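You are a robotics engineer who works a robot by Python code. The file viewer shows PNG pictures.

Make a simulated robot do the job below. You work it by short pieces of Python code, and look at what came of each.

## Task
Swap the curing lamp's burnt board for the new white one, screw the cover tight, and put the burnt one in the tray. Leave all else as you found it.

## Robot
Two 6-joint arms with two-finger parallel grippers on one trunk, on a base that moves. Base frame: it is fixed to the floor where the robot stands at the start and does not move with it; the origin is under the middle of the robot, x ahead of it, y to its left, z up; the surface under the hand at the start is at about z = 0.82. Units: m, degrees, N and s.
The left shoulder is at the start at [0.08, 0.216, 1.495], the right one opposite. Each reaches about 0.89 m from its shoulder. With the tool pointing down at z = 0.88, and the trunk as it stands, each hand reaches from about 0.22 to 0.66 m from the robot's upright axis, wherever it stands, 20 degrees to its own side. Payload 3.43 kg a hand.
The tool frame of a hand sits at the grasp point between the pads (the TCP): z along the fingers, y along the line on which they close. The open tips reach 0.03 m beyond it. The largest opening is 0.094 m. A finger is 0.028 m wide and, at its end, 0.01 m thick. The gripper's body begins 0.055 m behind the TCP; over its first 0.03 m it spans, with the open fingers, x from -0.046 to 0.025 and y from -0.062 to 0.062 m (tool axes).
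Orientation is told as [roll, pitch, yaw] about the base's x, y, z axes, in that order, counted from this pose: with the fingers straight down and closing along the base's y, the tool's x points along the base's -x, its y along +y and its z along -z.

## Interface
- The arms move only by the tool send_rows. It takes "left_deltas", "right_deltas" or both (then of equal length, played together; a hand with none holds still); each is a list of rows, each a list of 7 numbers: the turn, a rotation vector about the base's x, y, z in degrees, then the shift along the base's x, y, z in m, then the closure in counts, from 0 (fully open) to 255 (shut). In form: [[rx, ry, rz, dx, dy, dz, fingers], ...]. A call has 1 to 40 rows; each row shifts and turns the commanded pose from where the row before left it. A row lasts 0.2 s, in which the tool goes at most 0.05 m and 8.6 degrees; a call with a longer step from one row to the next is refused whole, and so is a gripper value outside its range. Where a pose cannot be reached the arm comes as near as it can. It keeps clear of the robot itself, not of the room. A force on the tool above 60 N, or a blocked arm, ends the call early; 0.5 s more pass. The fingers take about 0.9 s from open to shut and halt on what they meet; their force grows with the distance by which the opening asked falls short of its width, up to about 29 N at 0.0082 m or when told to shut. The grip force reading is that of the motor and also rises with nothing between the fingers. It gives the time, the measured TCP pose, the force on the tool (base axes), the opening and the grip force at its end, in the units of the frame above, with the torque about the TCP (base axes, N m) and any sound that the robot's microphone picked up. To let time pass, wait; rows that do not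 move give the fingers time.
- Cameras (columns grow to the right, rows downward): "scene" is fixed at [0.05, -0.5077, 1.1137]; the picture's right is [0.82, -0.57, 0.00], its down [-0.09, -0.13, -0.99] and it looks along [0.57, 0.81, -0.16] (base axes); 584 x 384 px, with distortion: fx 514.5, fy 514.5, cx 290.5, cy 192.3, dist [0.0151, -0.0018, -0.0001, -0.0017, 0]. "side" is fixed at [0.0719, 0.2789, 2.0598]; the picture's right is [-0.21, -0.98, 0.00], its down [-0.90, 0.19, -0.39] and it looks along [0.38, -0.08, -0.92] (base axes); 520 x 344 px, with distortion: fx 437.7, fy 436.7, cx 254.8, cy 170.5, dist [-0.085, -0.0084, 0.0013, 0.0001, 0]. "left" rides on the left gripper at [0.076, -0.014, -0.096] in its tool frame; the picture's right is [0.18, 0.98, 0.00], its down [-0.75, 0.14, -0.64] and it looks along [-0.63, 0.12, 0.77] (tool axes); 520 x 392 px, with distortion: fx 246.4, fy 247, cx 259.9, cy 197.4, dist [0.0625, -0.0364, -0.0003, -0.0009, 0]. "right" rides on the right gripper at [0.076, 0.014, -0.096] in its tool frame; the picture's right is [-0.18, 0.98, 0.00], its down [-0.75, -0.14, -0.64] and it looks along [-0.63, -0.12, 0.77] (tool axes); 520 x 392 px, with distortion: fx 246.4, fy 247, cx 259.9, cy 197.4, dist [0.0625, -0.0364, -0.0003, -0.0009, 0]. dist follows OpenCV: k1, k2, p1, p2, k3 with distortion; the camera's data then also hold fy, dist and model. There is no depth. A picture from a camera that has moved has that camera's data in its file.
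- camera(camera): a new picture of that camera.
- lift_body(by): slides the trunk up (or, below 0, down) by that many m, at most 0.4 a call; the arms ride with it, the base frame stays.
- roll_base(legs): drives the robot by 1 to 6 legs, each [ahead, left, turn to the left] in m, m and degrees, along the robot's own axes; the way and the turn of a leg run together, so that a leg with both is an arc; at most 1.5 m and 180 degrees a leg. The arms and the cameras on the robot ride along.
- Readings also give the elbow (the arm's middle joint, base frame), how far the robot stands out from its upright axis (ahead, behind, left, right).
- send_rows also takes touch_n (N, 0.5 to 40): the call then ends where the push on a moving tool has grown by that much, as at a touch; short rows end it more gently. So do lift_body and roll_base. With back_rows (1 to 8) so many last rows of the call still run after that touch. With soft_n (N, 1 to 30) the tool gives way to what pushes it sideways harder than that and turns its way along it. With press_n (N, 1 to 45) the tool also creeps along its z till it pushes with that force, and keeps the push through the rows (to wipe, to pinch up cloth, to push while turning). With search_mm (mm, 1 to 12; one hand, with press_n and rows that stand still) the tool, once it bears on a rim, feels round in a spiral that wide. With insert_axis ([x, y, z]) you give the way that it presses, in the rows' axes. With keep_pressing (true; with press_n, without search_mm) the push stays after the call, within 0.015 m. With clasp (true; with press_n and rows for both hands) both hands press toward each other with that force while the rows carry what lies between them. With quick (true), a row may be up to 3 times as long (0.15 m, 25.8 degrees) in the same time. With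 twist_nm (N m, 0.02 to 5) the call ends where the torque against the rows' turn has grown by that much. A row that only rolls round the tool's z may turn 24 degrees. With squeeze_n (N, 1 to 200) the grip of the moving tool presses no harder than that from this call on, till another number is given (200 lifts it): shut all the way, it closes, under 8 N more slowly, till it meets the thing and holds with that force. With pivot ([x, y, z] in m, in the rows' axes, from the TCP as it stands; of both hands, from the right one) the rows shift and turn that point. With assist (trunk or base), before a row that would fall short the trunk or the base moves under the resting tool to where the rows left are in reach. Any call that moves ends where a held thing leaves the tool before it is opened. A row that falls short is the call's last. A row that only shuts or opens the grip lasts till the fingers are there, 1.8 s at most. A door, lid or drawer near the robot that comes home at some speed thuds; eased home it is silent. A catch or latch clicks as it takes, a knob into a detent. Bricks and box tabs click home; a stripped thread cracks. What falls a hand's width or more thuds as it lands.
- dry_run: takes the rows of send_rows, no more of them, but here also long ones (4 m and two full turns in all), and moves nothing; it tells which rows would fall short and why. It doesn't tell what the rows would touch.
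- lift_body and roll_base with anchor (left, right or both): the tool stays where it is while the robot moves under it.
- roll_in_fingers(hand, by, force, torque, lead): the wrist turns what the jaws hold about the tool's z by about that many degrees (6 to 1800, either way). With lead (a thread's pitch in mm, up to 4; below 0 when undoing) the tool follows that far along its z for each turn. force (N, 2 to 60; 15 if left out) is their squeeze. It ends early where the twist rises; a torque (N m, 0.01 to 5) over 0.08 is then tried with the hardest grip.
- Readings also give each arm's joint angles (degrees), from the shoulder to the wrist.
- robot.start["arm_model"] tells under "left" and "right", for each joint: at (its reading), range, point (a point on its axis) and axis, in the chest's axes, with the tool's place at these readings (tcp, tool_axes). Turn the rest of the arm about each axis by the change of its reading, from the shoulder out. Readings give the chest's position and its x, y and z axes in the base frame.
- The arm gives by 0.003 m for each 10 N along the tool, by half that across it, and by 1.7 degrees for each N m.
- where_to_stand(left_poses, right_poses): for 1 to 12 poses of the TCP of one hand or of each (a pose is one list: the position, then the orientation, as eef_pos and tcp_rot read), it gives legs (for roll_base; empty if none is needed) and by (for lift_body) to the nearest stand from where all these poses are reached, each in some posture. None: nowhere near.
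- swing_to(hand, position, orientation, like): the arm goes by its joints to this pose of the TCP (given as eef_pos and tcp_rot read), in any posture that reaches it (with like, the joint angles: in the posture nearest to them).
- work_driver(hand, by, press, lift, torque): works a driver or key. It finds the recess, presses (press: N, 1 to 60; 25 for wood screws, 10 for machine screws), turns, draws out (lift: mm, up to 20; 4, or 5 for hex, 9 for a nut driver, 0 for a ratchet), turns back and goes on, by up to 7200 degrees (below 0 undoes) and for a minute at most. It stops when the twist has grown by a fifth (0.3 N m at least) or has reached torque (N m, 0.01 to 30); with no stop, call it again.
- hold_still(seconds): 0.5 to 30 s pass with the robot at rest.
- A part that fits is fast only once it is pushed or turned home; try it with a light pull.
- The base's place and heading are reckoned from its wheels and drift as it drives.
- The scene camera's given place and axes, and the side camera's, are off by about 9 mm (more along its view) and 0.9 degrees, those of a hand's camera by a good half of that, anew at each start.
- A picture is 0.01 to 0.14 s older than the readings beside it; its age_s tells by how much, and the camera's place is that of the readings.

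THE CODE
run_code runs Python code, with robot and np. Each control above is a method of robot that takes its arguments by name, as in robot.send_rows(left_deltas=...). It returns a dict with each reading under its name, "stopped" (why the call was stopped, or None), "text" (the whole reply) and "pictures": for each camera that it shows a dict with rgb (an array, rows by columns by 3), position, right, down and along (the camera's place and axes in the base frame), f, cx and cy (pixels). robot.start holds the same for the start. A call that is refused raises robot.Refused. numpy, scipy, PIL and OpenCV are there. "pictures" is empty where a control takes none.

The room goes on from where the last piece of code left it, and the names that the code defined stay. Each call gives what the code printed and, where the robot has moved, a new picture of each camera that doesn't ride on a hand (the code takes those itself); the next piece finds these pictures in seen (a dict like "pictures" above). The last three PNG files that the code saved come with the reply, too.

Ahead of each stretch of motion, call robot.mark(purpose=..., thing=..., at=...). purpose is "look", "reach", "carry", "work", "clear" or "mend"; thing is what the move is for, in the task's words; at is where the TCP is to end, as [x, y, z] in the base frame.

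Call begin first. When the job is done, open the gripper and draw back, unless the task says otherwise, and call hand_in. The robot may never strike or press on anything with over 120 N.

Request:
begin()

```text
The code runs in /workdir/runs/start0.
t: 0.0
left_eef_pos: [0.503, 0.3764, 0.9957]
left_tcp_rot: [-0.1, 0.0, 0.0]
left_force: [-0.4, -0.4, -0.1]
left_torque: [0.01, -0.01, 0.01]
left_width: 0.0941
left_gripper_force: 0.0
left_joint angles: [20.8, 16.1, 0.0, 88.5, 0.0, -104.6, -20.8]
left_elbow: [0.2055, 0.2649, 1.1593]
right_eef_pos: [0.5341, -0.0886, 1.0648]
right_tcp_rot: [0.1, 0.1, 0.0]
right_force: [-0.4, 0.6, 1.1]
right_torque: [-0.02, 0.01, 0.0]
right_width: 0.0939
right_gripper_force: 0.1
right_joint angles: [-15.6, 21.4, 0.0, 93.2, 0.0, -114.6, 15.6]
right_elbow: [0.2426, -0.1723, 1.1719]
trunk travel left (down, up): [-0.826, 0.014]
robot x, y, heading: [0.0013, 0.0033, -0.2]
stands out: [0.582, 0.332, 0.438, 0.304]
chest position: [0.0013, -0.0002, 1.4948]
chest axes: [[1.0, 0.0, -0.0002], [0.0, 1.0, -0.0001], [0.0002, 0.0001, 1.0]]
at 0 s; pictures: scene, side
```

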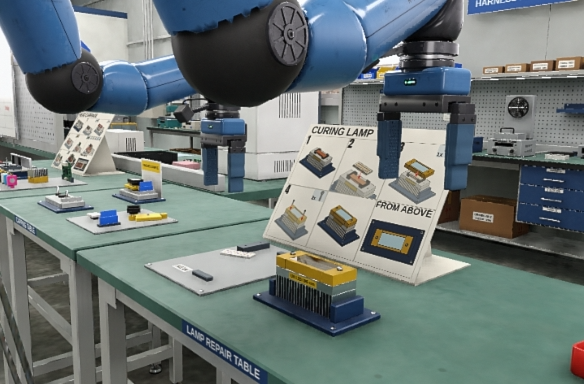

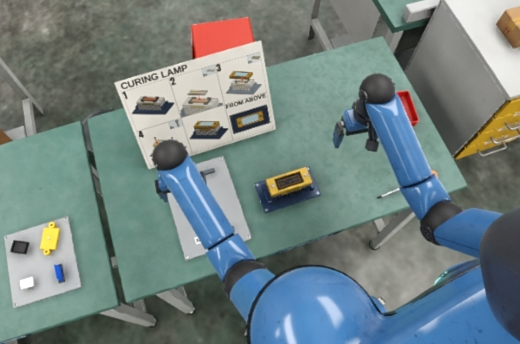

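```python
from PIL import Image
import cv2
print(robot.start.keys())
print(robot.start['arm_model'])
P={}
for c in ['scene','side','left','right']:
    r=robot.camera(camera=c)
    P[c]=r['pictures'][c]
    print(c,{k:v for k,v in P[c].items() if k!='rgb'})
def save(img,name,s=2,box=None):
    im=Image.fromarray(np.asarray(img).astype(np.uint8))
    if box: im=im.crop(box)
    im=im.resize((int(im.width*s),int(im.height*s)),Image.LANCZOS); im.save(name)
save(P['left']['rgb'],'l.png');save(P['right']['rgb'],'r.png');save(P['scene']['rgb'],'s.png',4,(250,110,480,350))
```

```text
dict_keys(['stopped', 'text', 't', 'left_eef_pos', 'left_tcp_rot', 'left_force', 'left_torque', 'left_width', 'left_gripper_force', 'left_joint angles', 'left_elbow', 'right_eef_pos', 'right_tcp_rot', 'right_force', 'right_torque', 'right_width', 'right_gripper_force', 'right_joint angles', 'right_elbow', 'trunk travel left (down, up)', 'robot x, y, heading', 'stands out', 'chest position', 'chest axes', 'pictures', 'arm_model'])
{'left': {'at': [20.78, 16.12, 0.0, 88.51, 0.0, -104.63, -20.77], 'range': [[-107.0, 107.0], [-66.0, 124.0], [0.0, 0.0], [2.0, 147.0], [-164.0, 164.0], [-115.0, 115.0], [-172.0, 172.0]], 'point': [[0.0796, 0.2155, 0.1021], [0.0796, 0.2155, 0.0002], [0.1079, 0.2263, -0.1042], [0.2071, 0.2639, -0.3376], [0.3077, 0.3021, -0.3478], [0.5031, 0.3762, -0.2932], [0.5031, 0.3762, -0.3632]], 'axis': [[-0.0002, -0.0001, 1.0], [0.3547, -0.935, 0.0], [0.0, 0.0, 0.0], [0.3547, -0.935, 0.0], [-0.9046, -0.3432, -0.2528], [0.3547, -0.935, 0.0], [-0.0002, -0.0001, 1.0]], 'slides': [False, False, False, False, False, False, False], 'tcp': [0.5031, 0.3762, -0.4982], 'tool_axes': [[-1.0, 0.0, -0.0002], [0.0, 1.0, 0.0001], [0.0002, 0.0001, -1.0]]}, 'right': {'at': [-15.61, 21.43, 0.0, 93.21,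 0.0, -114.64, 15.61], 'range': [[-107.0, 107.0], [-66.0, 124.0], [0.0, 0.0], [2.0, 147.0], [-164.0, 164.0], [-115.0, 115.0], [-172.0, 172.0]], 'point': [[0.0796, -0.2157, 0.1021], [0.0796, -0.2157, 0.0002], [0.1179, -0.205, -0.101], [0.2404, -0.1708, -0.3236], [0.3442, -0.1418, -0.3148], [0.5333, -0.089, -0.2247], [0.5333, -0.089, -0.2947]], 'axis': [[0.0002, 0.0001, -1.0], [0.2691, -0.9631, 0.0], [0.0, 0.0, 0.0], [0.2691, -0.9631, 0.0], [0.8753, 0.2446, 0.4172], [0.2691, -0.9631, 0.0001], [0.0003, 0.0, -1.0]], 'slides': [False, False, False, False, False, False, False], 'tcp': [0.5333, -0.089, -0.4297], 'tool_axes': [[-1.0, -0.0001, -0.0003], [-0.0001, 1.0, 0.0], [0.0003, 0.0, -1.0]]}}
scene {'position': array([ 0.05  , -0.5077,  1.1137]), 'right': array([ 0.8199, -0.5725,  0.    ]), 'down': array([-0.0912, -0.1307, -0.9872]), 'along': array([ 0.5651,  0.8095, -0.1594]), 'f': 514.5, 'cx': 290.5, 'cy': 192.3, 'fy': 514.5, 'dist': array([ 0.0151, -0.0018, -0.0001, -0.0017,  0.    ]), 'model': 'radial', 'age_s': 0.041}
side {'position': array([0.0719, 0.2789, 2.0598]), 'right': array([-0.2085, -0.978 ,  0.    ]), 'down': array([-0.8995,  0.1917, -0.3927]), 'along': array([ 0.384 , -0.0819, -0.9197]), 'f': 437.7, 'cx': 254.8, 'cy': 170.5, 'fy': 436.7, 'dist': array([-0.085 , -0.0084,  0.0013,  0.0001,  0.    ]), 'model': 'radial', 'age_s': 0.02}
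left {'position': array([0.428 , 0.3602, 1.0922]), 'right': array([-1.841e-01,  9.829e-01,  3.000e-04]), 'down': array([0.7542, 0.141 , 0.6414]), 'along': array([ 0.6303,  0.1183, -0.7673]), 'f': 246.4, 'cx': 259.9, 'cy': 197.4, 'fy': 247.0, 'dist': array([ 0.0625, -0.0364, -0.0003, -0.0009,  0.    ]), 'model': 'radial', 'age_s': 0.025}
right {'position': array([ 0.4582, -0.0758,  1.1613]), 'right': array([ 1.839e-01,  9.829e-01, -3.000e-04]), 'down': array([ 0.7537, -0.1409,  0.642 ]), 'along': array([ 0.631 , -0.1182, -0.7667]), 'f': 246.4, 'cx': 259.9, 'cy': 197.4, 'fy': 247.0, 'dist': array([ 0.0625, -0.0364, -0.0003, -0.0009,  0.    ]), 'model': 'radial', 'age_s': 0.041}
at 0 s; pictures: l.png, r.png, s.png
```

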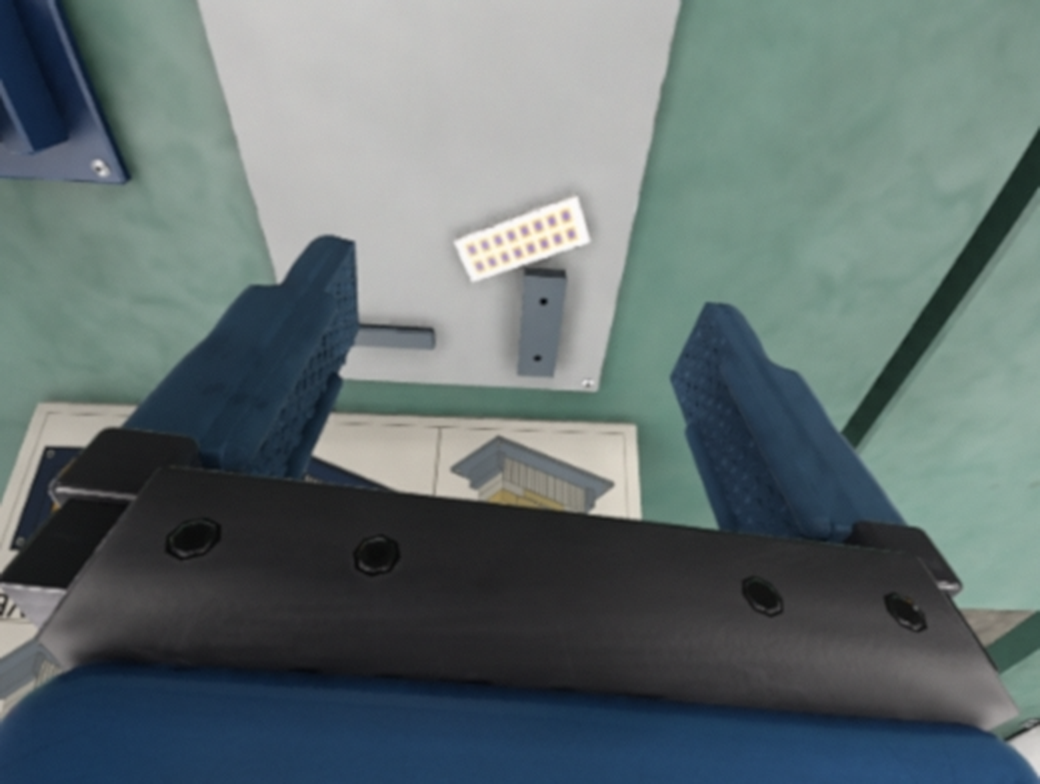

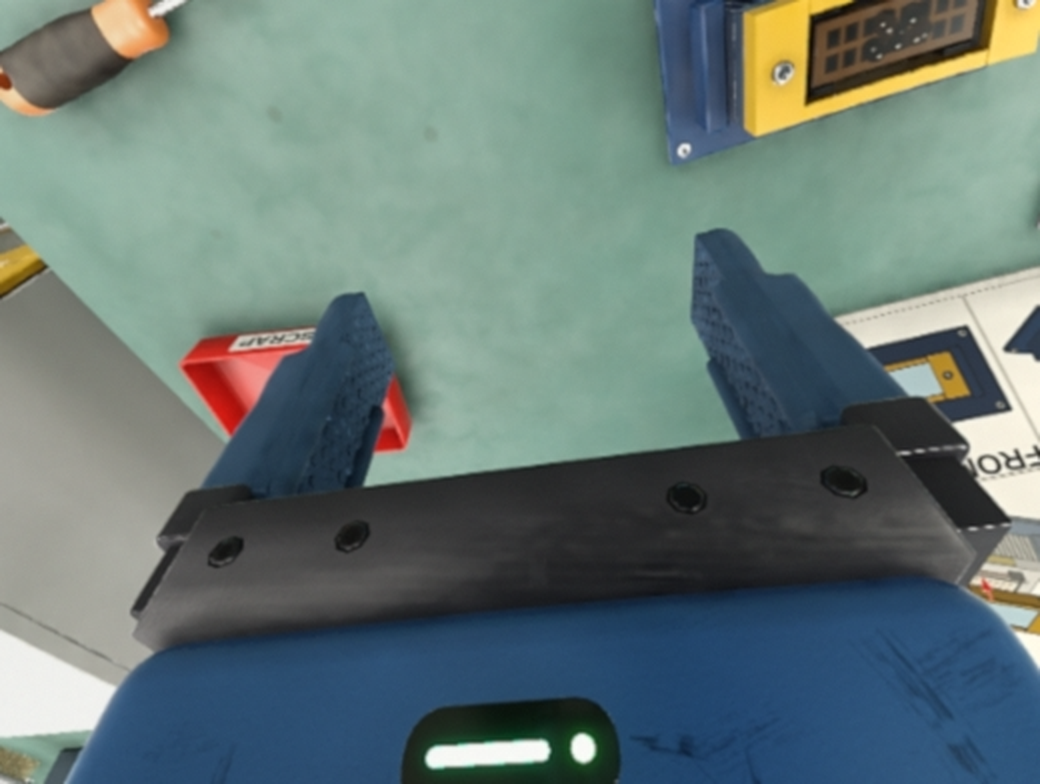

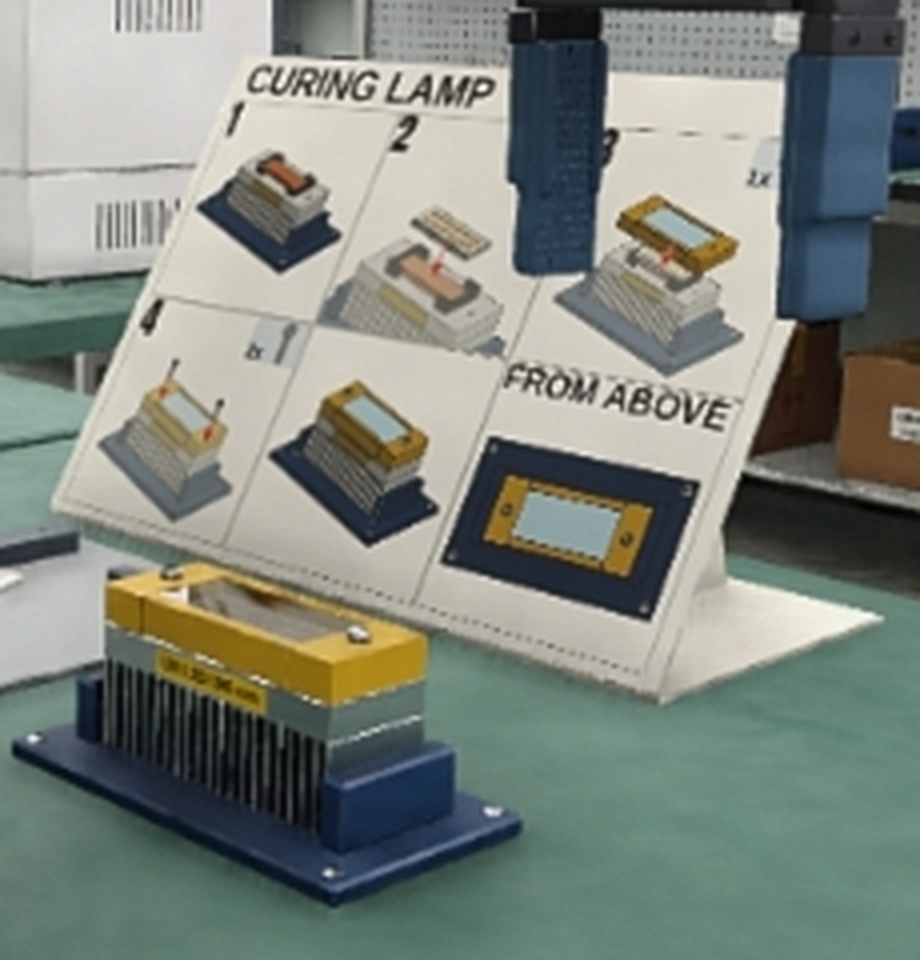

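```python
save(P['side']['rgb'],'a.png',6,(105,30,285,180));save(P['side']['rgb'],'b.png',4,(160,70,470,270));save(P['scene']['rgb'],'c.png',6,(135,225,300,310))
```

```text
at 0 s; pictures: a.png, b.png, c.png
```

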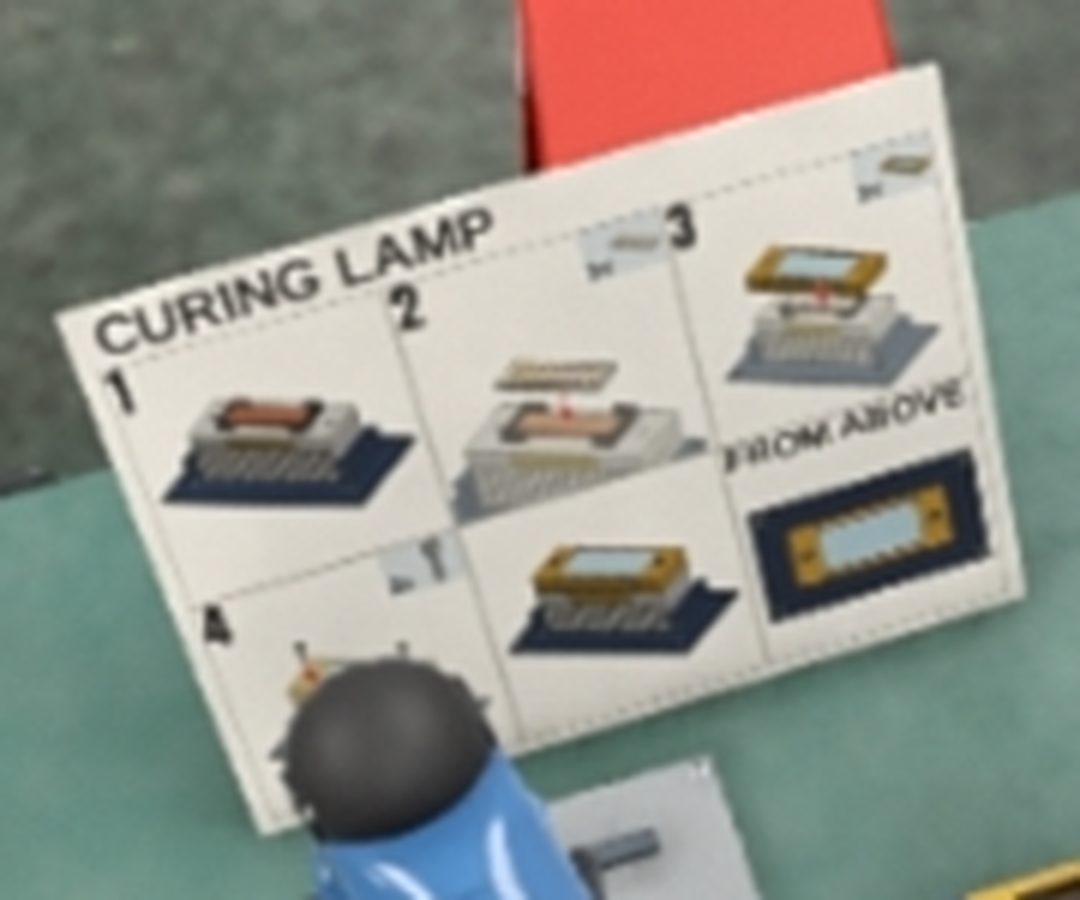

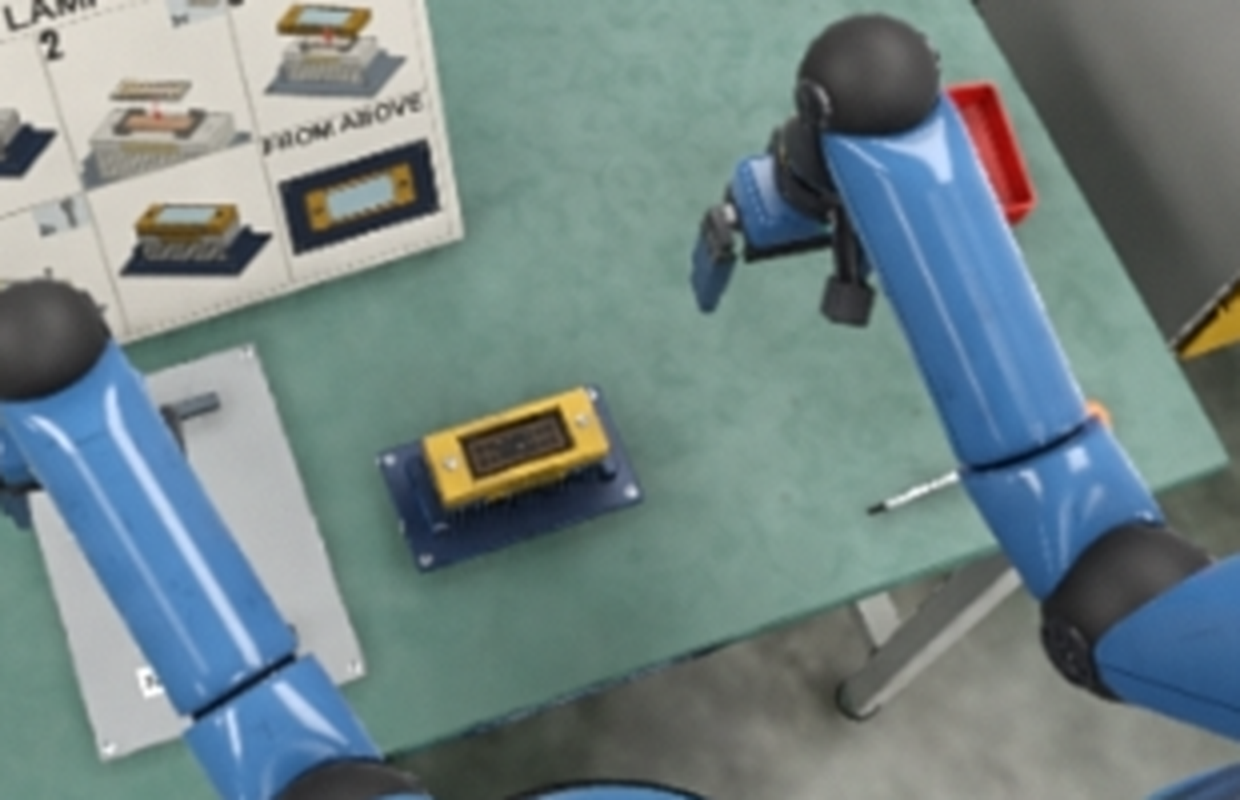

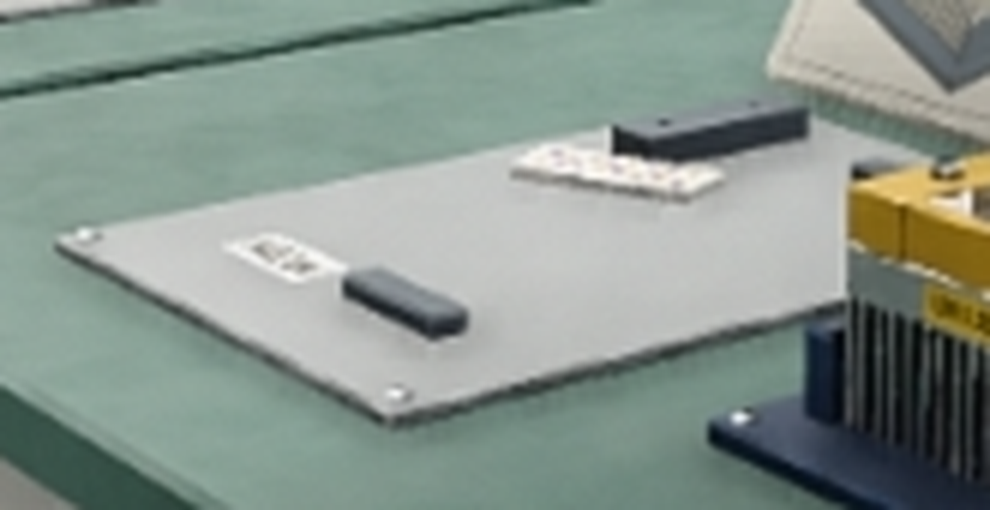

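```python
from scipy.spatial.transform import Rotation as Rot
np.set_printoptions(precision=4,suppress=True)
def K(p): return np.array([[p['f'],0,p['cx']],[0,p['fy'],p['cy']],[0,0,1]])
def ray(p,u,v):
    n=cv2.undistortPointsIter(np.array([[[u,v]]],float),K(p),np.array(p['dist'],float),None,None,(3,100,1e-9))[0,0]
    d=n[0]*p['right']+n[1]*p['down']+p['along']; return np.array(p['position']),d/np.linalg.norm(d)
def onz(p,u,v,z):
    o,d=ray(p,u,v); return o+d*(z-o[2])/d[2]
def proj(p,X):
    X=np.atleast_2d(X)-p['position']; c=np.stack([X@p['right'],X@p['down'],X@p['along']],1)
    return cv2.projectPoints(c,np.zeros(3),np.zeros(3),K(p),np.array(p['dist'],float))[0][:,0]
def tri(obs):
    A=np.zeros((3,3));b=np.zeros(3);rs=[]
    for p,u,v in obs:
        o,d=ray(p,u,v);M=np.eye(3)-np.outer(d,d);A+=M;b+=M@o;rs.append((o,M))
    X=np.linalg.solve(A,b); return X,[round(float(np.linalg.norm(M@(X-o))),4) for o,M in rs]
S,D,L,R_=P['scene'],P['side'],P['left'],P['right']
def z2(u,v,s,box): return (box[0]+(u+.5)/s-.5, box[1]+(v+.5)/s-.5)
sc=lambda u,v:(S,*z2(u,v,4,(250,110)))
sd=lambda u,v:(D,*z2(u,v,4,(160,70)))
sc2=lambda u,v:(S,*z2(u,v,6,(135,225)))
lf=lambda u,v:(L,*z2(u,v,2,(0,0)))
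rt=lambda u,v:(R_,*z2(u,v,2,(0,0)))
print('screw R',tri([sc(358,632),sd(583,420),rt(783,72)]), tri([sc(358,632),rt(783,72)]))
print('screw L',tri([sc(172,572),sd(451,463),rt(1026,0)]))
print('plate bolt far R',tri([sc(492,811),sd(592,395),rt(684,150)]))
print('plate bolt near R',tri([sc(332,873),sd(632,491)]))
print('plate bolt near L',tri([sc(36,738),sd(426,560)]))
print('plate bolt far L',tri([lf(100,168),sd(388,460)]),onz(*lf(100,168),.828),onz(*sd(388,460),.828))
print('hole1',tri([lf(543,301),sc2(665,122)]));print('hole2',tri([lf(537,358),sc2(755,104)]))
for uv in [(455,241),(577,197),(591,241),(472,281)]: print('board',onz(*lf(*uv),.827))
print('rail far',onz(*lf(434,338),.83),onz(*sd(217,402),.83),'near',onz(*sc2(365,273),.83),onz(*sc2(448,315),.83))
print('driver tip',onz(*sd(868,512),.83),onz(*sd(958,478),.83),onz(*sd(1105,412),.835),onz(*rt(160,10),.835),onz(*rt(0,85),.835))
print('tray',[onz(*rt(*uv),.845) for uv in [(182,362),(200,340),(408,448)]],[onz(*sd(*uv),.845) for uv in [(990,85),(1035,205)]])
print('mat',[onz(*sd(*uv),.823) for uv in [(252,345),(365,675),(103,760)]])
print('card',[onz(*sd(*uv),.823) for uv in [(463,238),(130,340)]],tri([(S,321,124),(D,114,82)]))
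```

```text
screw R (array([0.5153, 0.0352, 0.8902]), [0.0013, 0.0018, 0.0006]) (array([0.5149, 0.0361, 0.8892]), [0.0001, 0.0001])
screw L (array([0.5039, 0.1358, 0.8906]), [0.0007, 0.0006, 0.0006])
plate bolt far R (array([0.56  , 0.0093, 0.8212]), [0.0022, 0.0025, 0.0005])
plate bolt near R (array([ 0.4767, -0.0004,  0.8218]), [0.0025, 0.0025])
plate bolt near L (array([0.457 , 0.1626, 0.8236]), [0.0007, 0.0007])
plate bolt far L (array([0.5374, 0.174 , 0.8335]), [0.0001, 0.0001]) [0.5397 0.17   0.828 ] [0.5396 0.1735 0.828 ]
hole1 (array([0.5677, 0.3995, 0.8343]), [0.0011, 0.0011])
hole2 (array([0.6082, 0.4047, 0.8338]), [0.0005, 0.0005])
board [0.5434 0.3452 0.827 ]
board [0.5083 0.4054 0.827 ]
board [0.5296 0.4191 0.827 ]
board [0.5655 0.3573 0.827 ]
rail far [0.6072 0.3385 0.83  ] [0.6127 0.2915 0.83  ] near [0.418  0.3159 0.83  ] [0.4209 0.2664 0.83  ]
driver tip [ 0.4228 -0.1692  0.83  ] [ 0.4343 -0.2453  0.83  ] [ 0.4602 -0.3747  0.835 ] [ 0.4394 -0.2606  0.835 ] [ 0.451  -0.3708  0.835 ]
tray [array([ 0.6373, -0.3764,  0.845 ]), array([ 0.6213, -0.351 ,  0.845 ]), array([ 0.7613, -0.2371,  0.845 ])] [array([ 0.756 , -0.3846,  0.845 ]), array([ 0.6399, -0.3805,  0.845 ])]
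mat [array([0.6579, 0.2565, 0.823 ]), array([0.3819, 0.2243, 0.823 ]), array([0.3597, 0.4191, 0.823 ])]
card [array([0.716 , 0.0741, 0.823 ]), array([0.6821, 0.3492, 0.823 ])] (array([0.8349, 0.5056, 1.0723]), [0.0129, 0.0129])
at 0 s; pictures: none, as the robot has not moved
```

```python
from scipy.optimize import least_squares
AM=robot.start['arm_model']
R0=np.diag([-1.,1,-1])
def rpy2R(rpy): return Rot.from_euler('xyz',rpy,degrees=True).as_matrix()@R0
def R2rpy(R): return Rot.from_matrix(R@R0).as_euler('xyz',degrees=True)
def fk(h,q,chest):
    m=AM[h];T=np.eye(4);pts=[]
    for i in range(7):
        a=np.array(m['axis'][i]);p=np.array(m['point'][i])
        pts.append(T[:3,:3]@p+T[:3,3]+chest)
        if np.linalg.norm(a)<.5: continue
        Rm=Rot.from_rotvec(a/np.linalg.norm(a)*np.radians(q[i]-m['at'][i])).as_matrix()
        M=np.eye(4);M[:3,:3]=Rm;M[:3,3]=p-Rm@p;T=T@M
    return T[:3,:3]@np.array(m['tcp'])+T[:3,3]+chest,T[:3,:3]@np.array(m['tool_axes']).T,np.array(pts)
def ik(h,p,R,chest,q0=None):
    m=AM[h];idx=[0,1,3,4,5,6];q0=np.array(q0 if q0 is not None else m['at'],float)
    rg=np.array(m['range'])[idx]
    def f(x):
        q=np.zeros(7);q[idx]=x;pp,RR,_=fk(h,q,chest)
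        return np.r_[pp-p,0.2*Rot.from_matrix(RR@R.T).as_rotvec()]
    s=least_squares(f,np.clip(q0[idx],rg[:,0]+1e-3,rg[:,1]-1e-3),bounds=(rg[:,0],rg[:,1]))
    q=np.zeros(7);q[idx]=s.x;return q.round(1),round(float(np.linalg.norm(s.fun)),4)
ch=np.array(robot.start['chest position'])
print('table corners',onz(D,467,185,.82),onz(D,382,37,.82),onz(D,125,302,.82))
print('cabinet floor',onz(D,455,160,0.05),onz(D,405,70,0.05))
for z in (.8,.9,1.0): print('cab top',z,onz(D,502,101,z),onz(D,447,2,z))
for dz in (-.15,-.18,-.2): print(dz,ik('left',np.array([.44,-.285,.852]),rpy2R([0,0,-82]),ch+[0,0,dz]))
for z in (1.06,1.08,1.1):
    print(z,ik('right',np.array([.515,.036,z]),rpy2R([0,0,0]),ch),ik('right',np.array([.504,.136,z]),rpy2R([0,0,0]),ch))
def Rzx(z,x):
    z=np.array(z,float);z/=np.linalg.norm(z);x=np.array(x,float);x-=z*(x@z);x/=np.linalg.norm(x);return np.stack([x,np.cross(z,x),z],1)
for a in (-55,-65,-75,-85):
    zz=np.array([np.cos(np.radians(a)),np.sin(np.radians(a)),0])
    print(a,ik('left',np.array([.55,-.14,1.005])-.015*zz,Rzx(zz,[0,0,-1]),ch,[-20,20,0,40,90,-50,-90]),ik('left',np.array([.55,-.14,1.005])-.015*zz,Rzx(zz,[0,0,-1]),ch,[-20,20,0,40,-90,-50,90]))
save(P['right']['rgb'],'a.png',6,(320,0,520,90));save(P['scene']['rgb'],'b.png',8,(250,240,385,340));save(P['left']['rgb'],'c.png',8,(215,85,315,200))
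```

```text
table corners [ 0.4048 -0.4652  0.82  ] [ 1.0081 -0.3904  0.82  ] [0.277  0.6023 0.82  ]
cabinet floor [ 0.7546 -0.9195  0.05  ] [ 1.3389 -0.8567  0.05  ]
cab top 0.8 [ 0.6771 -0.7299  0.8   ] [ 1.1433 -0.7164  0.8   ]
cab top 0.9 [ 0.6291 -0.6498  0.9   ] [ 1.0583 -0.6374  0.9   ]
cab top 1.0 [ 0.5811 -0.5697  1.    ] [ 0.9732 -0.5584  1.    ]
-0.15 (array([-54.3,  53.2,   0. ,  25. ,   0. , -78.3, -27.7]), 0.0)
-0.18 (array([-54.3,  49.7,   0. ,  37.6,   0. , -87.3, -27.7]), 0.0)
-0.2 (array([-54.3,  48.9,   0. ,  42.8,   0. , -91.7, -27.7]), 0.0)
1.06 (array([ -30.1,   26. ,    0. ,   85. ,    0. , -111. ,   30.1]), 0.0) (array([ -39.8,   34.2,    0. ,   71.2,    0. , -105.4,   39.8]), 0.0)
1.08 (array([ -30.1,   26.9,    0. ,   87.3,    0. , -114.2,   30.1]), 0.0) (array([ -39.8,   34.8,    0. ,   73.7,    0. , -108.6,   39.8]), 0.0)
1.1 (array([ -30.1,   27.2,    0. ,   89.6,    0. , -115. ,   30.1]), 0.0087) (array([ -39.8,   35.7,    0. ,   76. ,    0. , -111.6,   39.8]), 0.0)
-55 (array([ -27.1,    9.6,    0. ,   61.3,  121.7,  -33.4, -126.5]), 0.0) (array([-27.1,   9.6,   0. ,  61.3, -58.3,  33.4,  53.6]), 0.0)
-65 (array([ -22.5,   13.9,    0. ,   55.3,  111.2,  -46.4, -119.3]), 0.0) (array([-22.5,  13.9,   0. ,  55.3, -68.8,  46.4,  60.7]), 0.0)
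-75 (array([ -19.1,   20.5,    0. ,   45.4,  105.5,  -59.2, -118.4]), 0.0) (array([-19.1,  20.4,   0. ,  45.5, -74.5,  59.2,  61.7]), 0.0)
-85 (array([ -16.8,   31.5,    0. ,   26.3,  102.1,  -71.6, -124.1]), 0.0) (array([-16.8,  31.5,   0. ,  26.4, -78. ,  71.6,  55.9]), 0.0)
at 0 s; pictures: a.png, b.png, c.png
```

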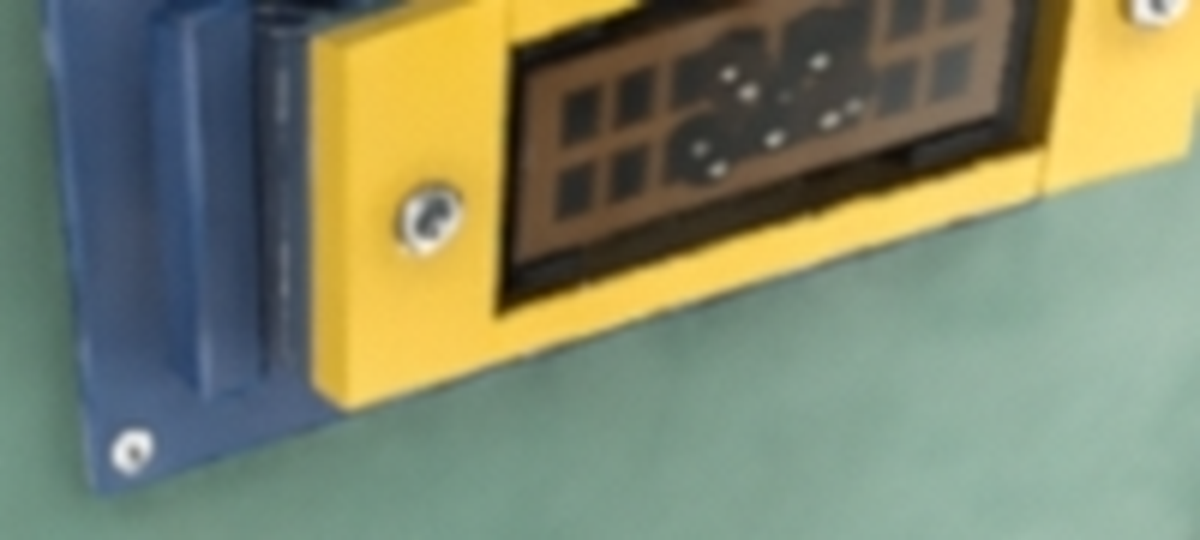

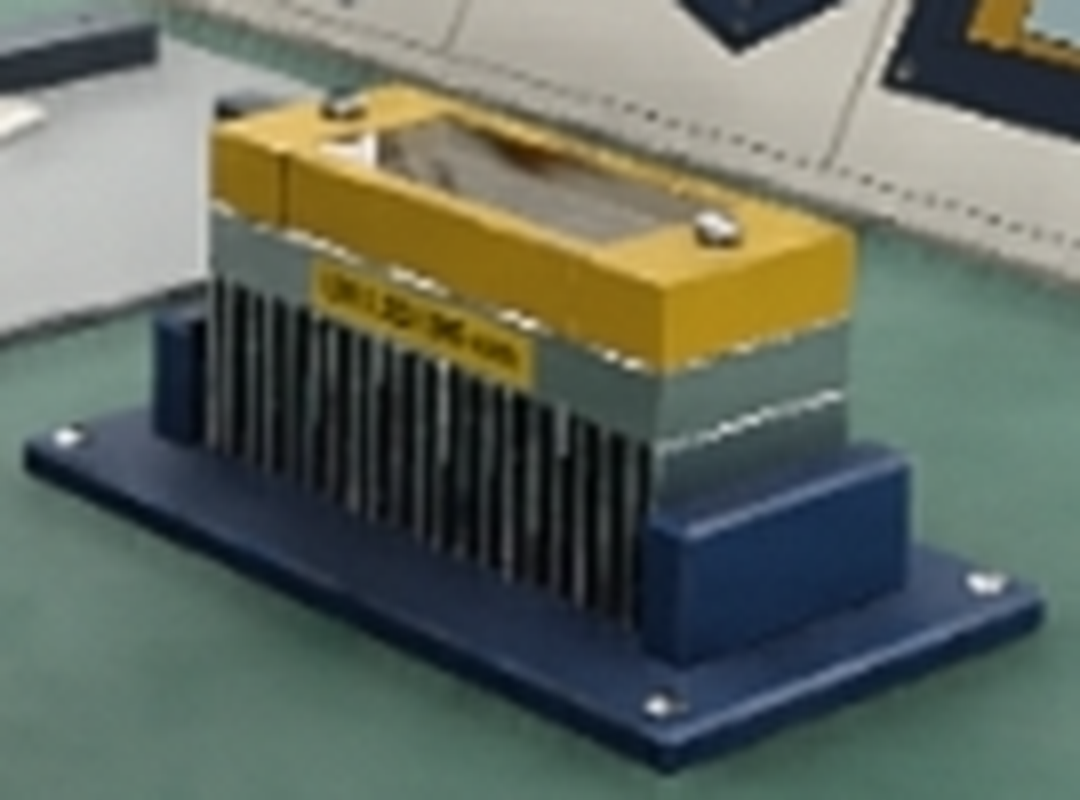

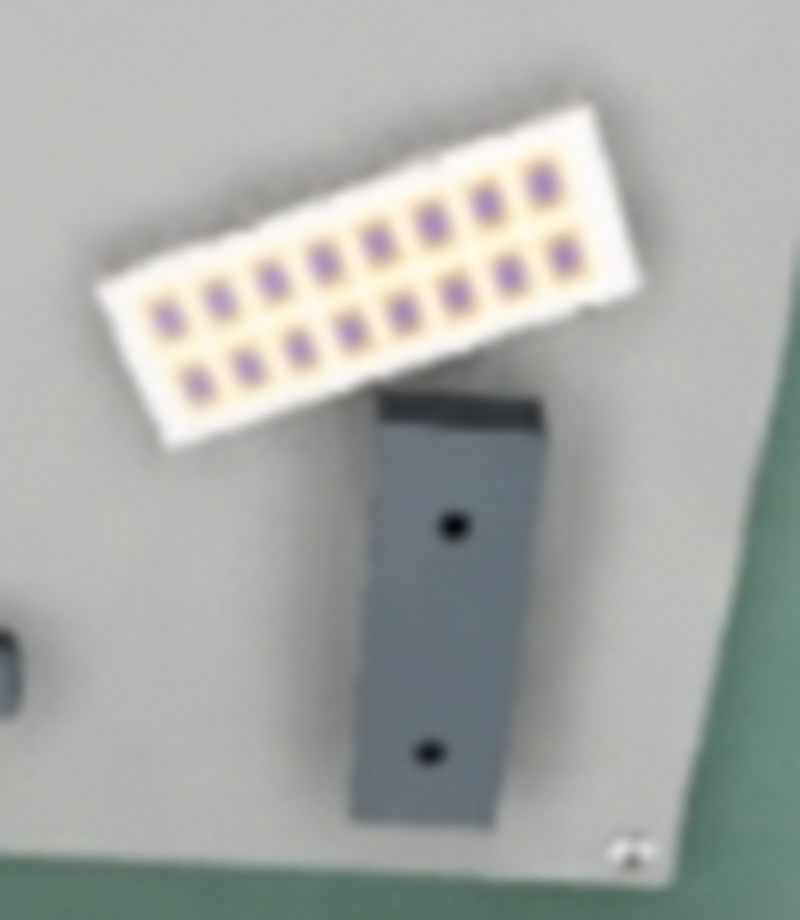

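```python
from scipy.spatial.transform import Slerp
from scipy.ndimage import gaussian_filter1d
ST={'r':robot.start}; G={'left':0,'right':0}
def upd(r,show=True):
    ST['r']=r
    if show:
        print('t',r['t'],'stopped',r['stopped'])
        for h in ('left','right'): print(h,r[h+'_eef_pos'],r[h+'_tcp_rot'],'F',r[h+'_force'],'T',r[h+'_torque'],'w',r[h+'_width'],r[h+'_gripper_force'],'q',r[h+'_joint angles'])
        ex={k:v for k,v in r.items() if k not in robot.start}
        if ex: print(ex)
    return r
def pose(h): r=ST['r'];return np.array(r[h+'_eef_pos']),rpy2R(r[h+'_tcp_rot'])
def cnt(w): return float(np.clip(round(255*(1-w/0.094)),0,255))
def dense(h,wps,v,w,smooth):
    p,R=pose(h);ps=[p];Rs=[R]
    for pp,RR in wps:
        ps.append(np.array(pp,float));Rs.append(Rs[-1] if RR is None else (rpy2R(RR) if np.ndim(RR)==1 else RR))
    t=[0]
    for i in range(1,len(ps)):
        t.append(t[-1]+max(1e-3,np.linalg.norm(ps[i]-ps[i-1])/v,np.degrees(Rot.from_matrix(Rs[i]@Rs[i-1].T).magnitude())/w))
    t=np.array(t);tt=np.linspace(0,t[-1],401);ps=np.array(ps)
    Pd=np.stack([np.interp(tt,t,ps[:,k]) for k in range(3)],1)
    if smooth and len(wps)>1:
        sg=min(smooth/t[-1]*400,60);n=200
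        ext=np.vstack([2*Pd[0]-Pd[n:0:-1],Pd,2*Pd[-1]-Pd[-2:-n-2:-1]]);Pd=gaussian_filter1d(ext,sg,axis=0,truncate=3)[n:-n]
    return t[-1],Pd,Slerp(t/t[-1],Rot.from_matrix(Rs))
def plan(left=None,right=None,gl=None,gr=None,v=.04,w=7,smooth=.5,nmin=2,gspan=(0,1)):
    Dn={h:dense(h,x,v,w,smooth) for h,x in (('left',left),('right',right)) if x is not None}
    T=max(d[0] for d in Dn.values());n=max(nmin,int(np.ceil(T+2)))
    wt=np.minimum(1,np.minimum(np.arange(1,n+1),np.arange(n,0,-1))/3.);s=np.clip(np.r_[0,np.cumsum(wt)/wt.sum()],0,1)
    out={}
    for h,(t,Pd,sl) in Dn.items():
        g=gl if h=='left' else gr; g=G[h] if g is None else g
        pp=np.stack([np.interp(s,np.linspace(0,1,401),Pd[:,k]) for k in range(3)],1);rr=sl(s)
        out[h+'_deltas']=[[*map(float,(rr[i+1]*rr[i].inv()).as_rotvec(degrees=True)),*map(float,pp[i+1]-pp[i]),float(round(G[h]+(g-G[h])*np.clip((s[i+1]-gspan[0])/(gspan[1]-gspan[0]),0,1)))] for i in range(n)]
    return out
def run(pl,show=True,**kw):
    r=robot.send_rows(**pl,**kw)
    for k in pl: G[k.split('_')[0]]=pl[k][-1][6]
    return upd(r,show)
def dry(pl): print(robot.dry_run(**pl)['text'])
PIC=[]
def shot(c):
    p=robot.camera(camera=c)['pictures'][c];p['cam']=c
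    p['poses']={h:pose(h) for h in ('left','right')};PIC.append(p);return p
pl=plan(left=[([.47,.05,1.06],[0,0,-40]),([.44,-.28,1.10],[0,0,-82])],right=[([.565,-.25,1.075],[0,0,-18]),([.53,-.42,1.08],[0,0,-30]),([.45,-.55,1.08],[0,0,-40])])
print(len(pl['left_deltas']));dry(pl)
```

```text
19
left hand would fall short: row 8, 9 (row 8: joint 5 at its end (1 is at the shoulder); short by 0.01 m and 1.0 degrees; another posture of the arm reaches the last pose; with assist the robot looks for a place from which the rows are in reach)
at 0 s; pictures: scene, side
```

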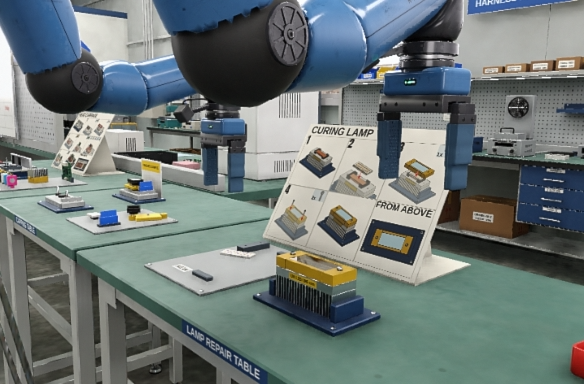

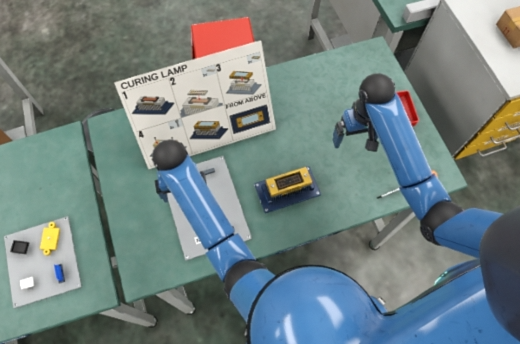

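```python
pl=plan(left=[([.48,.03,1.035],[0,0,-42]),([.44,-.28,1.10],[0,0,-82])],right=[([.565,-.25,1.07],[0,0,-18]),([.53,-.42,1.075],[0,0,-30]),([.45,-.55,1.078],[0,0,-40])])
d=robot.dry_run(**pl);print(d)
if 'would fall short' not in d['text']:
    robot.mark(purpose='reach',thing='screwdriver',at=[.44,-.285,.852])
    r=run(pl);print(r['text'],r['pictures'].keys())
    a=shot('left');b=shot('right');save(a['rgb'],'l.png');save(b['rgb'],'r.png')
```

```text
{'stopped': None, 'text': 'every row is in reach', 'every row is in reach': '', 'pictures': {}}
t 4.3 stopped None
left [0.4416, -0.2815, 1.1] [0.0, 0.1, -81.8] F [0.7, -0.4, 1.5] T [0.0, 0.04, 0.04] w 0.0941 0.1 q [-54.0, 48.1, 0.0, 53.0, 0.0, -101.2, -27.9]
right [0.4502, -0.5514, 1.077] [0.2, 0.0, -39.8] F [0.3, 0.3, -0.5] T [0.03, 0.0, -0.03] w 0.0939 0.1 q [42.3, 26.3, 0.0, 87.8, 0.2, -114.1, -2.5]
{"left joints allow a turn about the tool's z of": [140.0, -200.0], "right joints allow a turn about the tool's z of": [170.0, -170.0]}
t: 4.3
left_eef_pos: [0.4416, -0.2815, 1.1]
left_tcp_rot: [0.0, 0.1, -81.8]
left_force: [0.7, -0.4, 1.5]
left_torque: [0.0, 0.04, 0.04]
left_width: 0.0941
left_gripper_force: 0.1
left_joint angles: [-54.0, 48.1, 0.0, 53.0, 0.0, -101.2, -27.9]
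left_elbow: [0.2531, -0.0232, 1.2809]
right_eef_pos: [0.4502, -0.5514, 1.077]
right_tcp_rot: [0.2, 0.0, -39.8]
right_force: [0.3, 0.3, -0.5]
right_torque: [0.03, 0.0, -0.03]
right_width: 0.0939
right_gripper_force: 0.1
right_joint angles: [42.3, 26.3, 0.0, 87.8, 0.2, -114.1, -2.5]
right_elbow: [0.2237, -0.3424, 1.1875]
left joints allow a turn about the tool's z of: [140.0, -200.0]
right joints allow a turn about the tool's z of: [170.0, -170.0]
trunk travel left (down, up): [-0.826, 0.014]
robot x, y, heading: [0.0013, 0.0033, -0.2]
stands out: [0.505, 0.332, 0.314, 0.609]
chest position: [0.0015, -0.0007, 1.4948]
chest axes: [[1.0, 0.0001, -0.0004], [-0.0001, 1.0, 0.0002], [0.0004, -0.0002, 1.0]] dict_keys([])
at 4 s; pictures: scene, side, l.png, r.png
```

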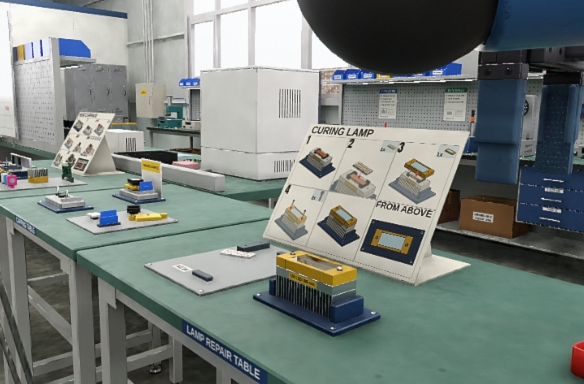

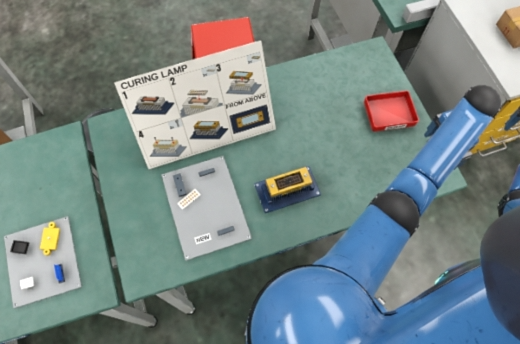

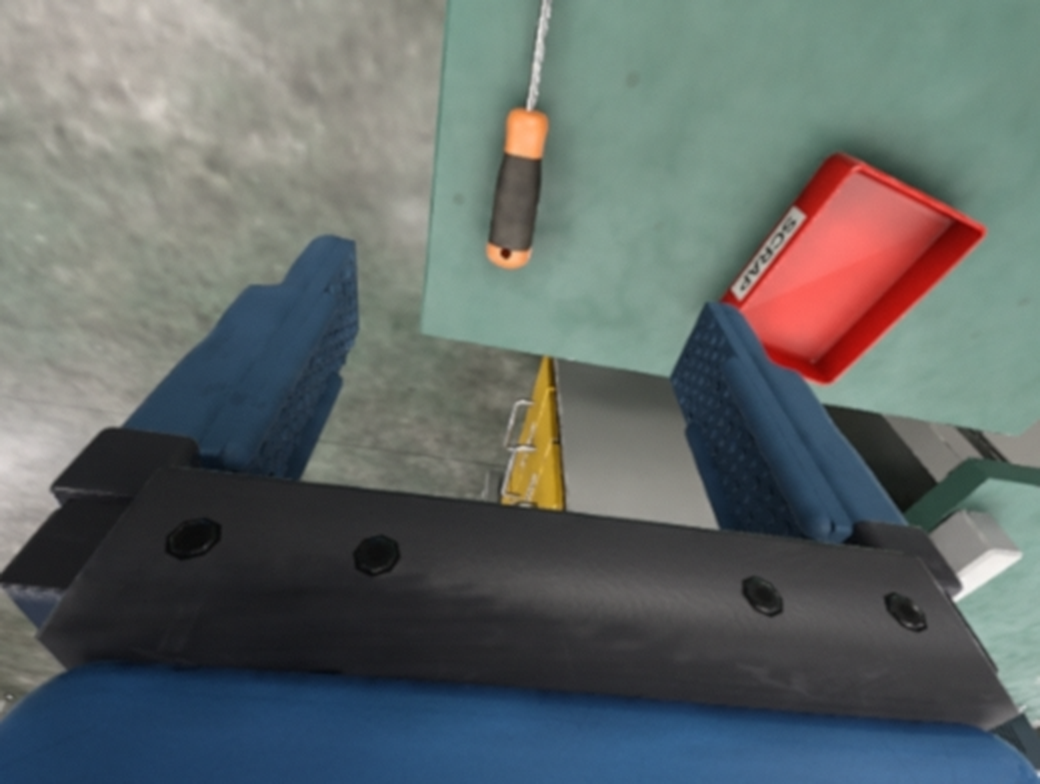

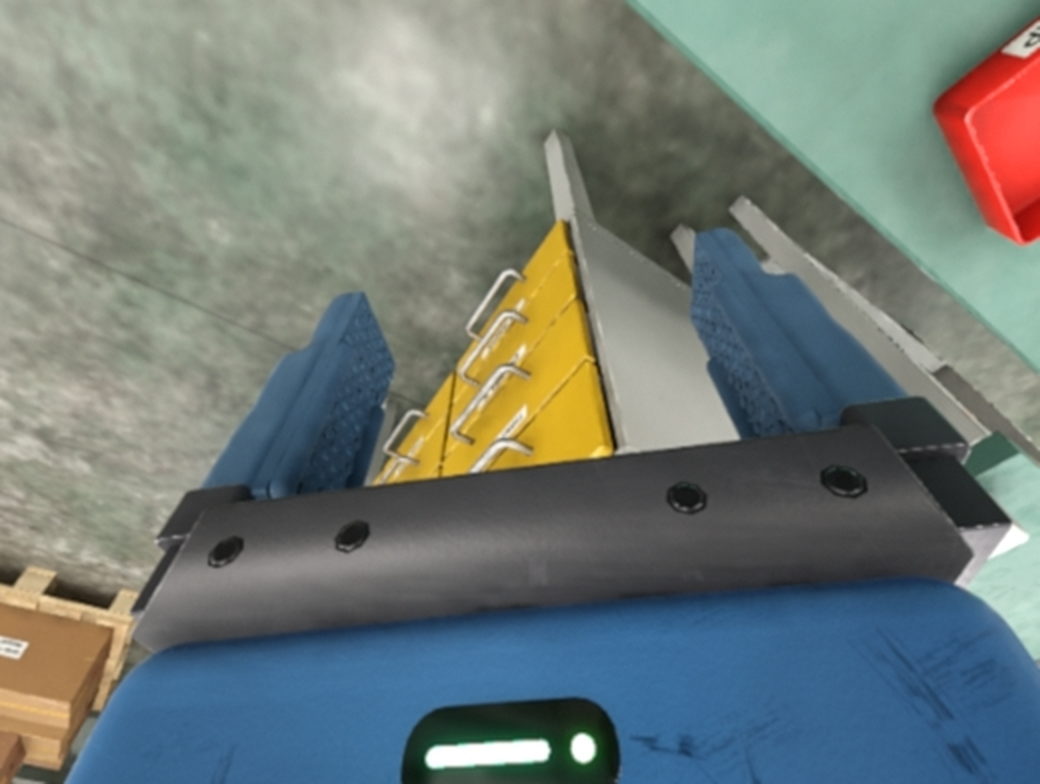

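```python
L1,R1=a,b;D1=seen['side'];S1=seen['scene']
h2=lambda p,u,v:(p,*z2(u,v,2,(0,0)))
cab=tri([h2(L1,553,400),h2(R1,585,320)]);print('cabinet edge',cab,tri([h2(R1,567,222),(D,455,160)]))
for uv in [(547,0),(532,108),(528,110),(523,155),(511,245),(508,268)]: print(uv,onz(*h2(L1,*uv),.836))
print('tray',[onz(*h2(L1,*uv),.85) for uv in [(838,153),(987,228),(828,384)]])
robot.mark(purpose='reach',thing='screwdriver',at=[.44,-.285,.852])
r=upd(robot.lift_body(by=-.165))
L2=shot('left');save(L2['rgb'],'l.png');save(S1['rgb'],'s.png',6,(260,115,475,290))
```

```text
cabinet edge (array([ 0.6555, -0.6879,  0.6065]), [0.0296, 0.0296]) (array([ 0.603 , -0.6436,  0.5137]), [0.0056, 0.0056])
(547, 0) [ 0.4345 -0.215   0.836 ]
(532, 108) [ 0.444  -0.2669  0.836 ]
(528, 110) [ 0.442  -0.2687  0.836 ]
(523, 155) [ 0.4474 -0.2943  0.836 ]
(511, 245) [ 0.4589 -0.3557  0.836 ]
(508, 268) [ 0.4624 -0.374   0.836 ]
tray [array([ 0.6366, -0.2267,  0.85  ]), array([ 0.7694, -0.2331,  0.85  ]), array([ 0.7621, -0.3824,  0.85  ])]
t 6.9 stopped None
left [0.4405, -0.2802, 0.9352] [0.3, -0.1, -81.7] F [0.4, 0.3, 0.0] T [-0.01, 0.01, 0.03] w 0.0941 0.2 q [-54.0, 48.0, 0.0, 53.3, -0.1, -101.1, -27.9]
right [0.4509, -0.5508, 0.9132] [0.1, 0.0, -39.8] F [0.5, 0.6, -0.1] T [0.0, -0.02, 0.01] w 0.0939 0.0 q [42.3, 26.3, 0.0, 87.9, 0.1, -114.2, -2.4]
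at 7 s; pictures: scene, side, l.png, s.png
```

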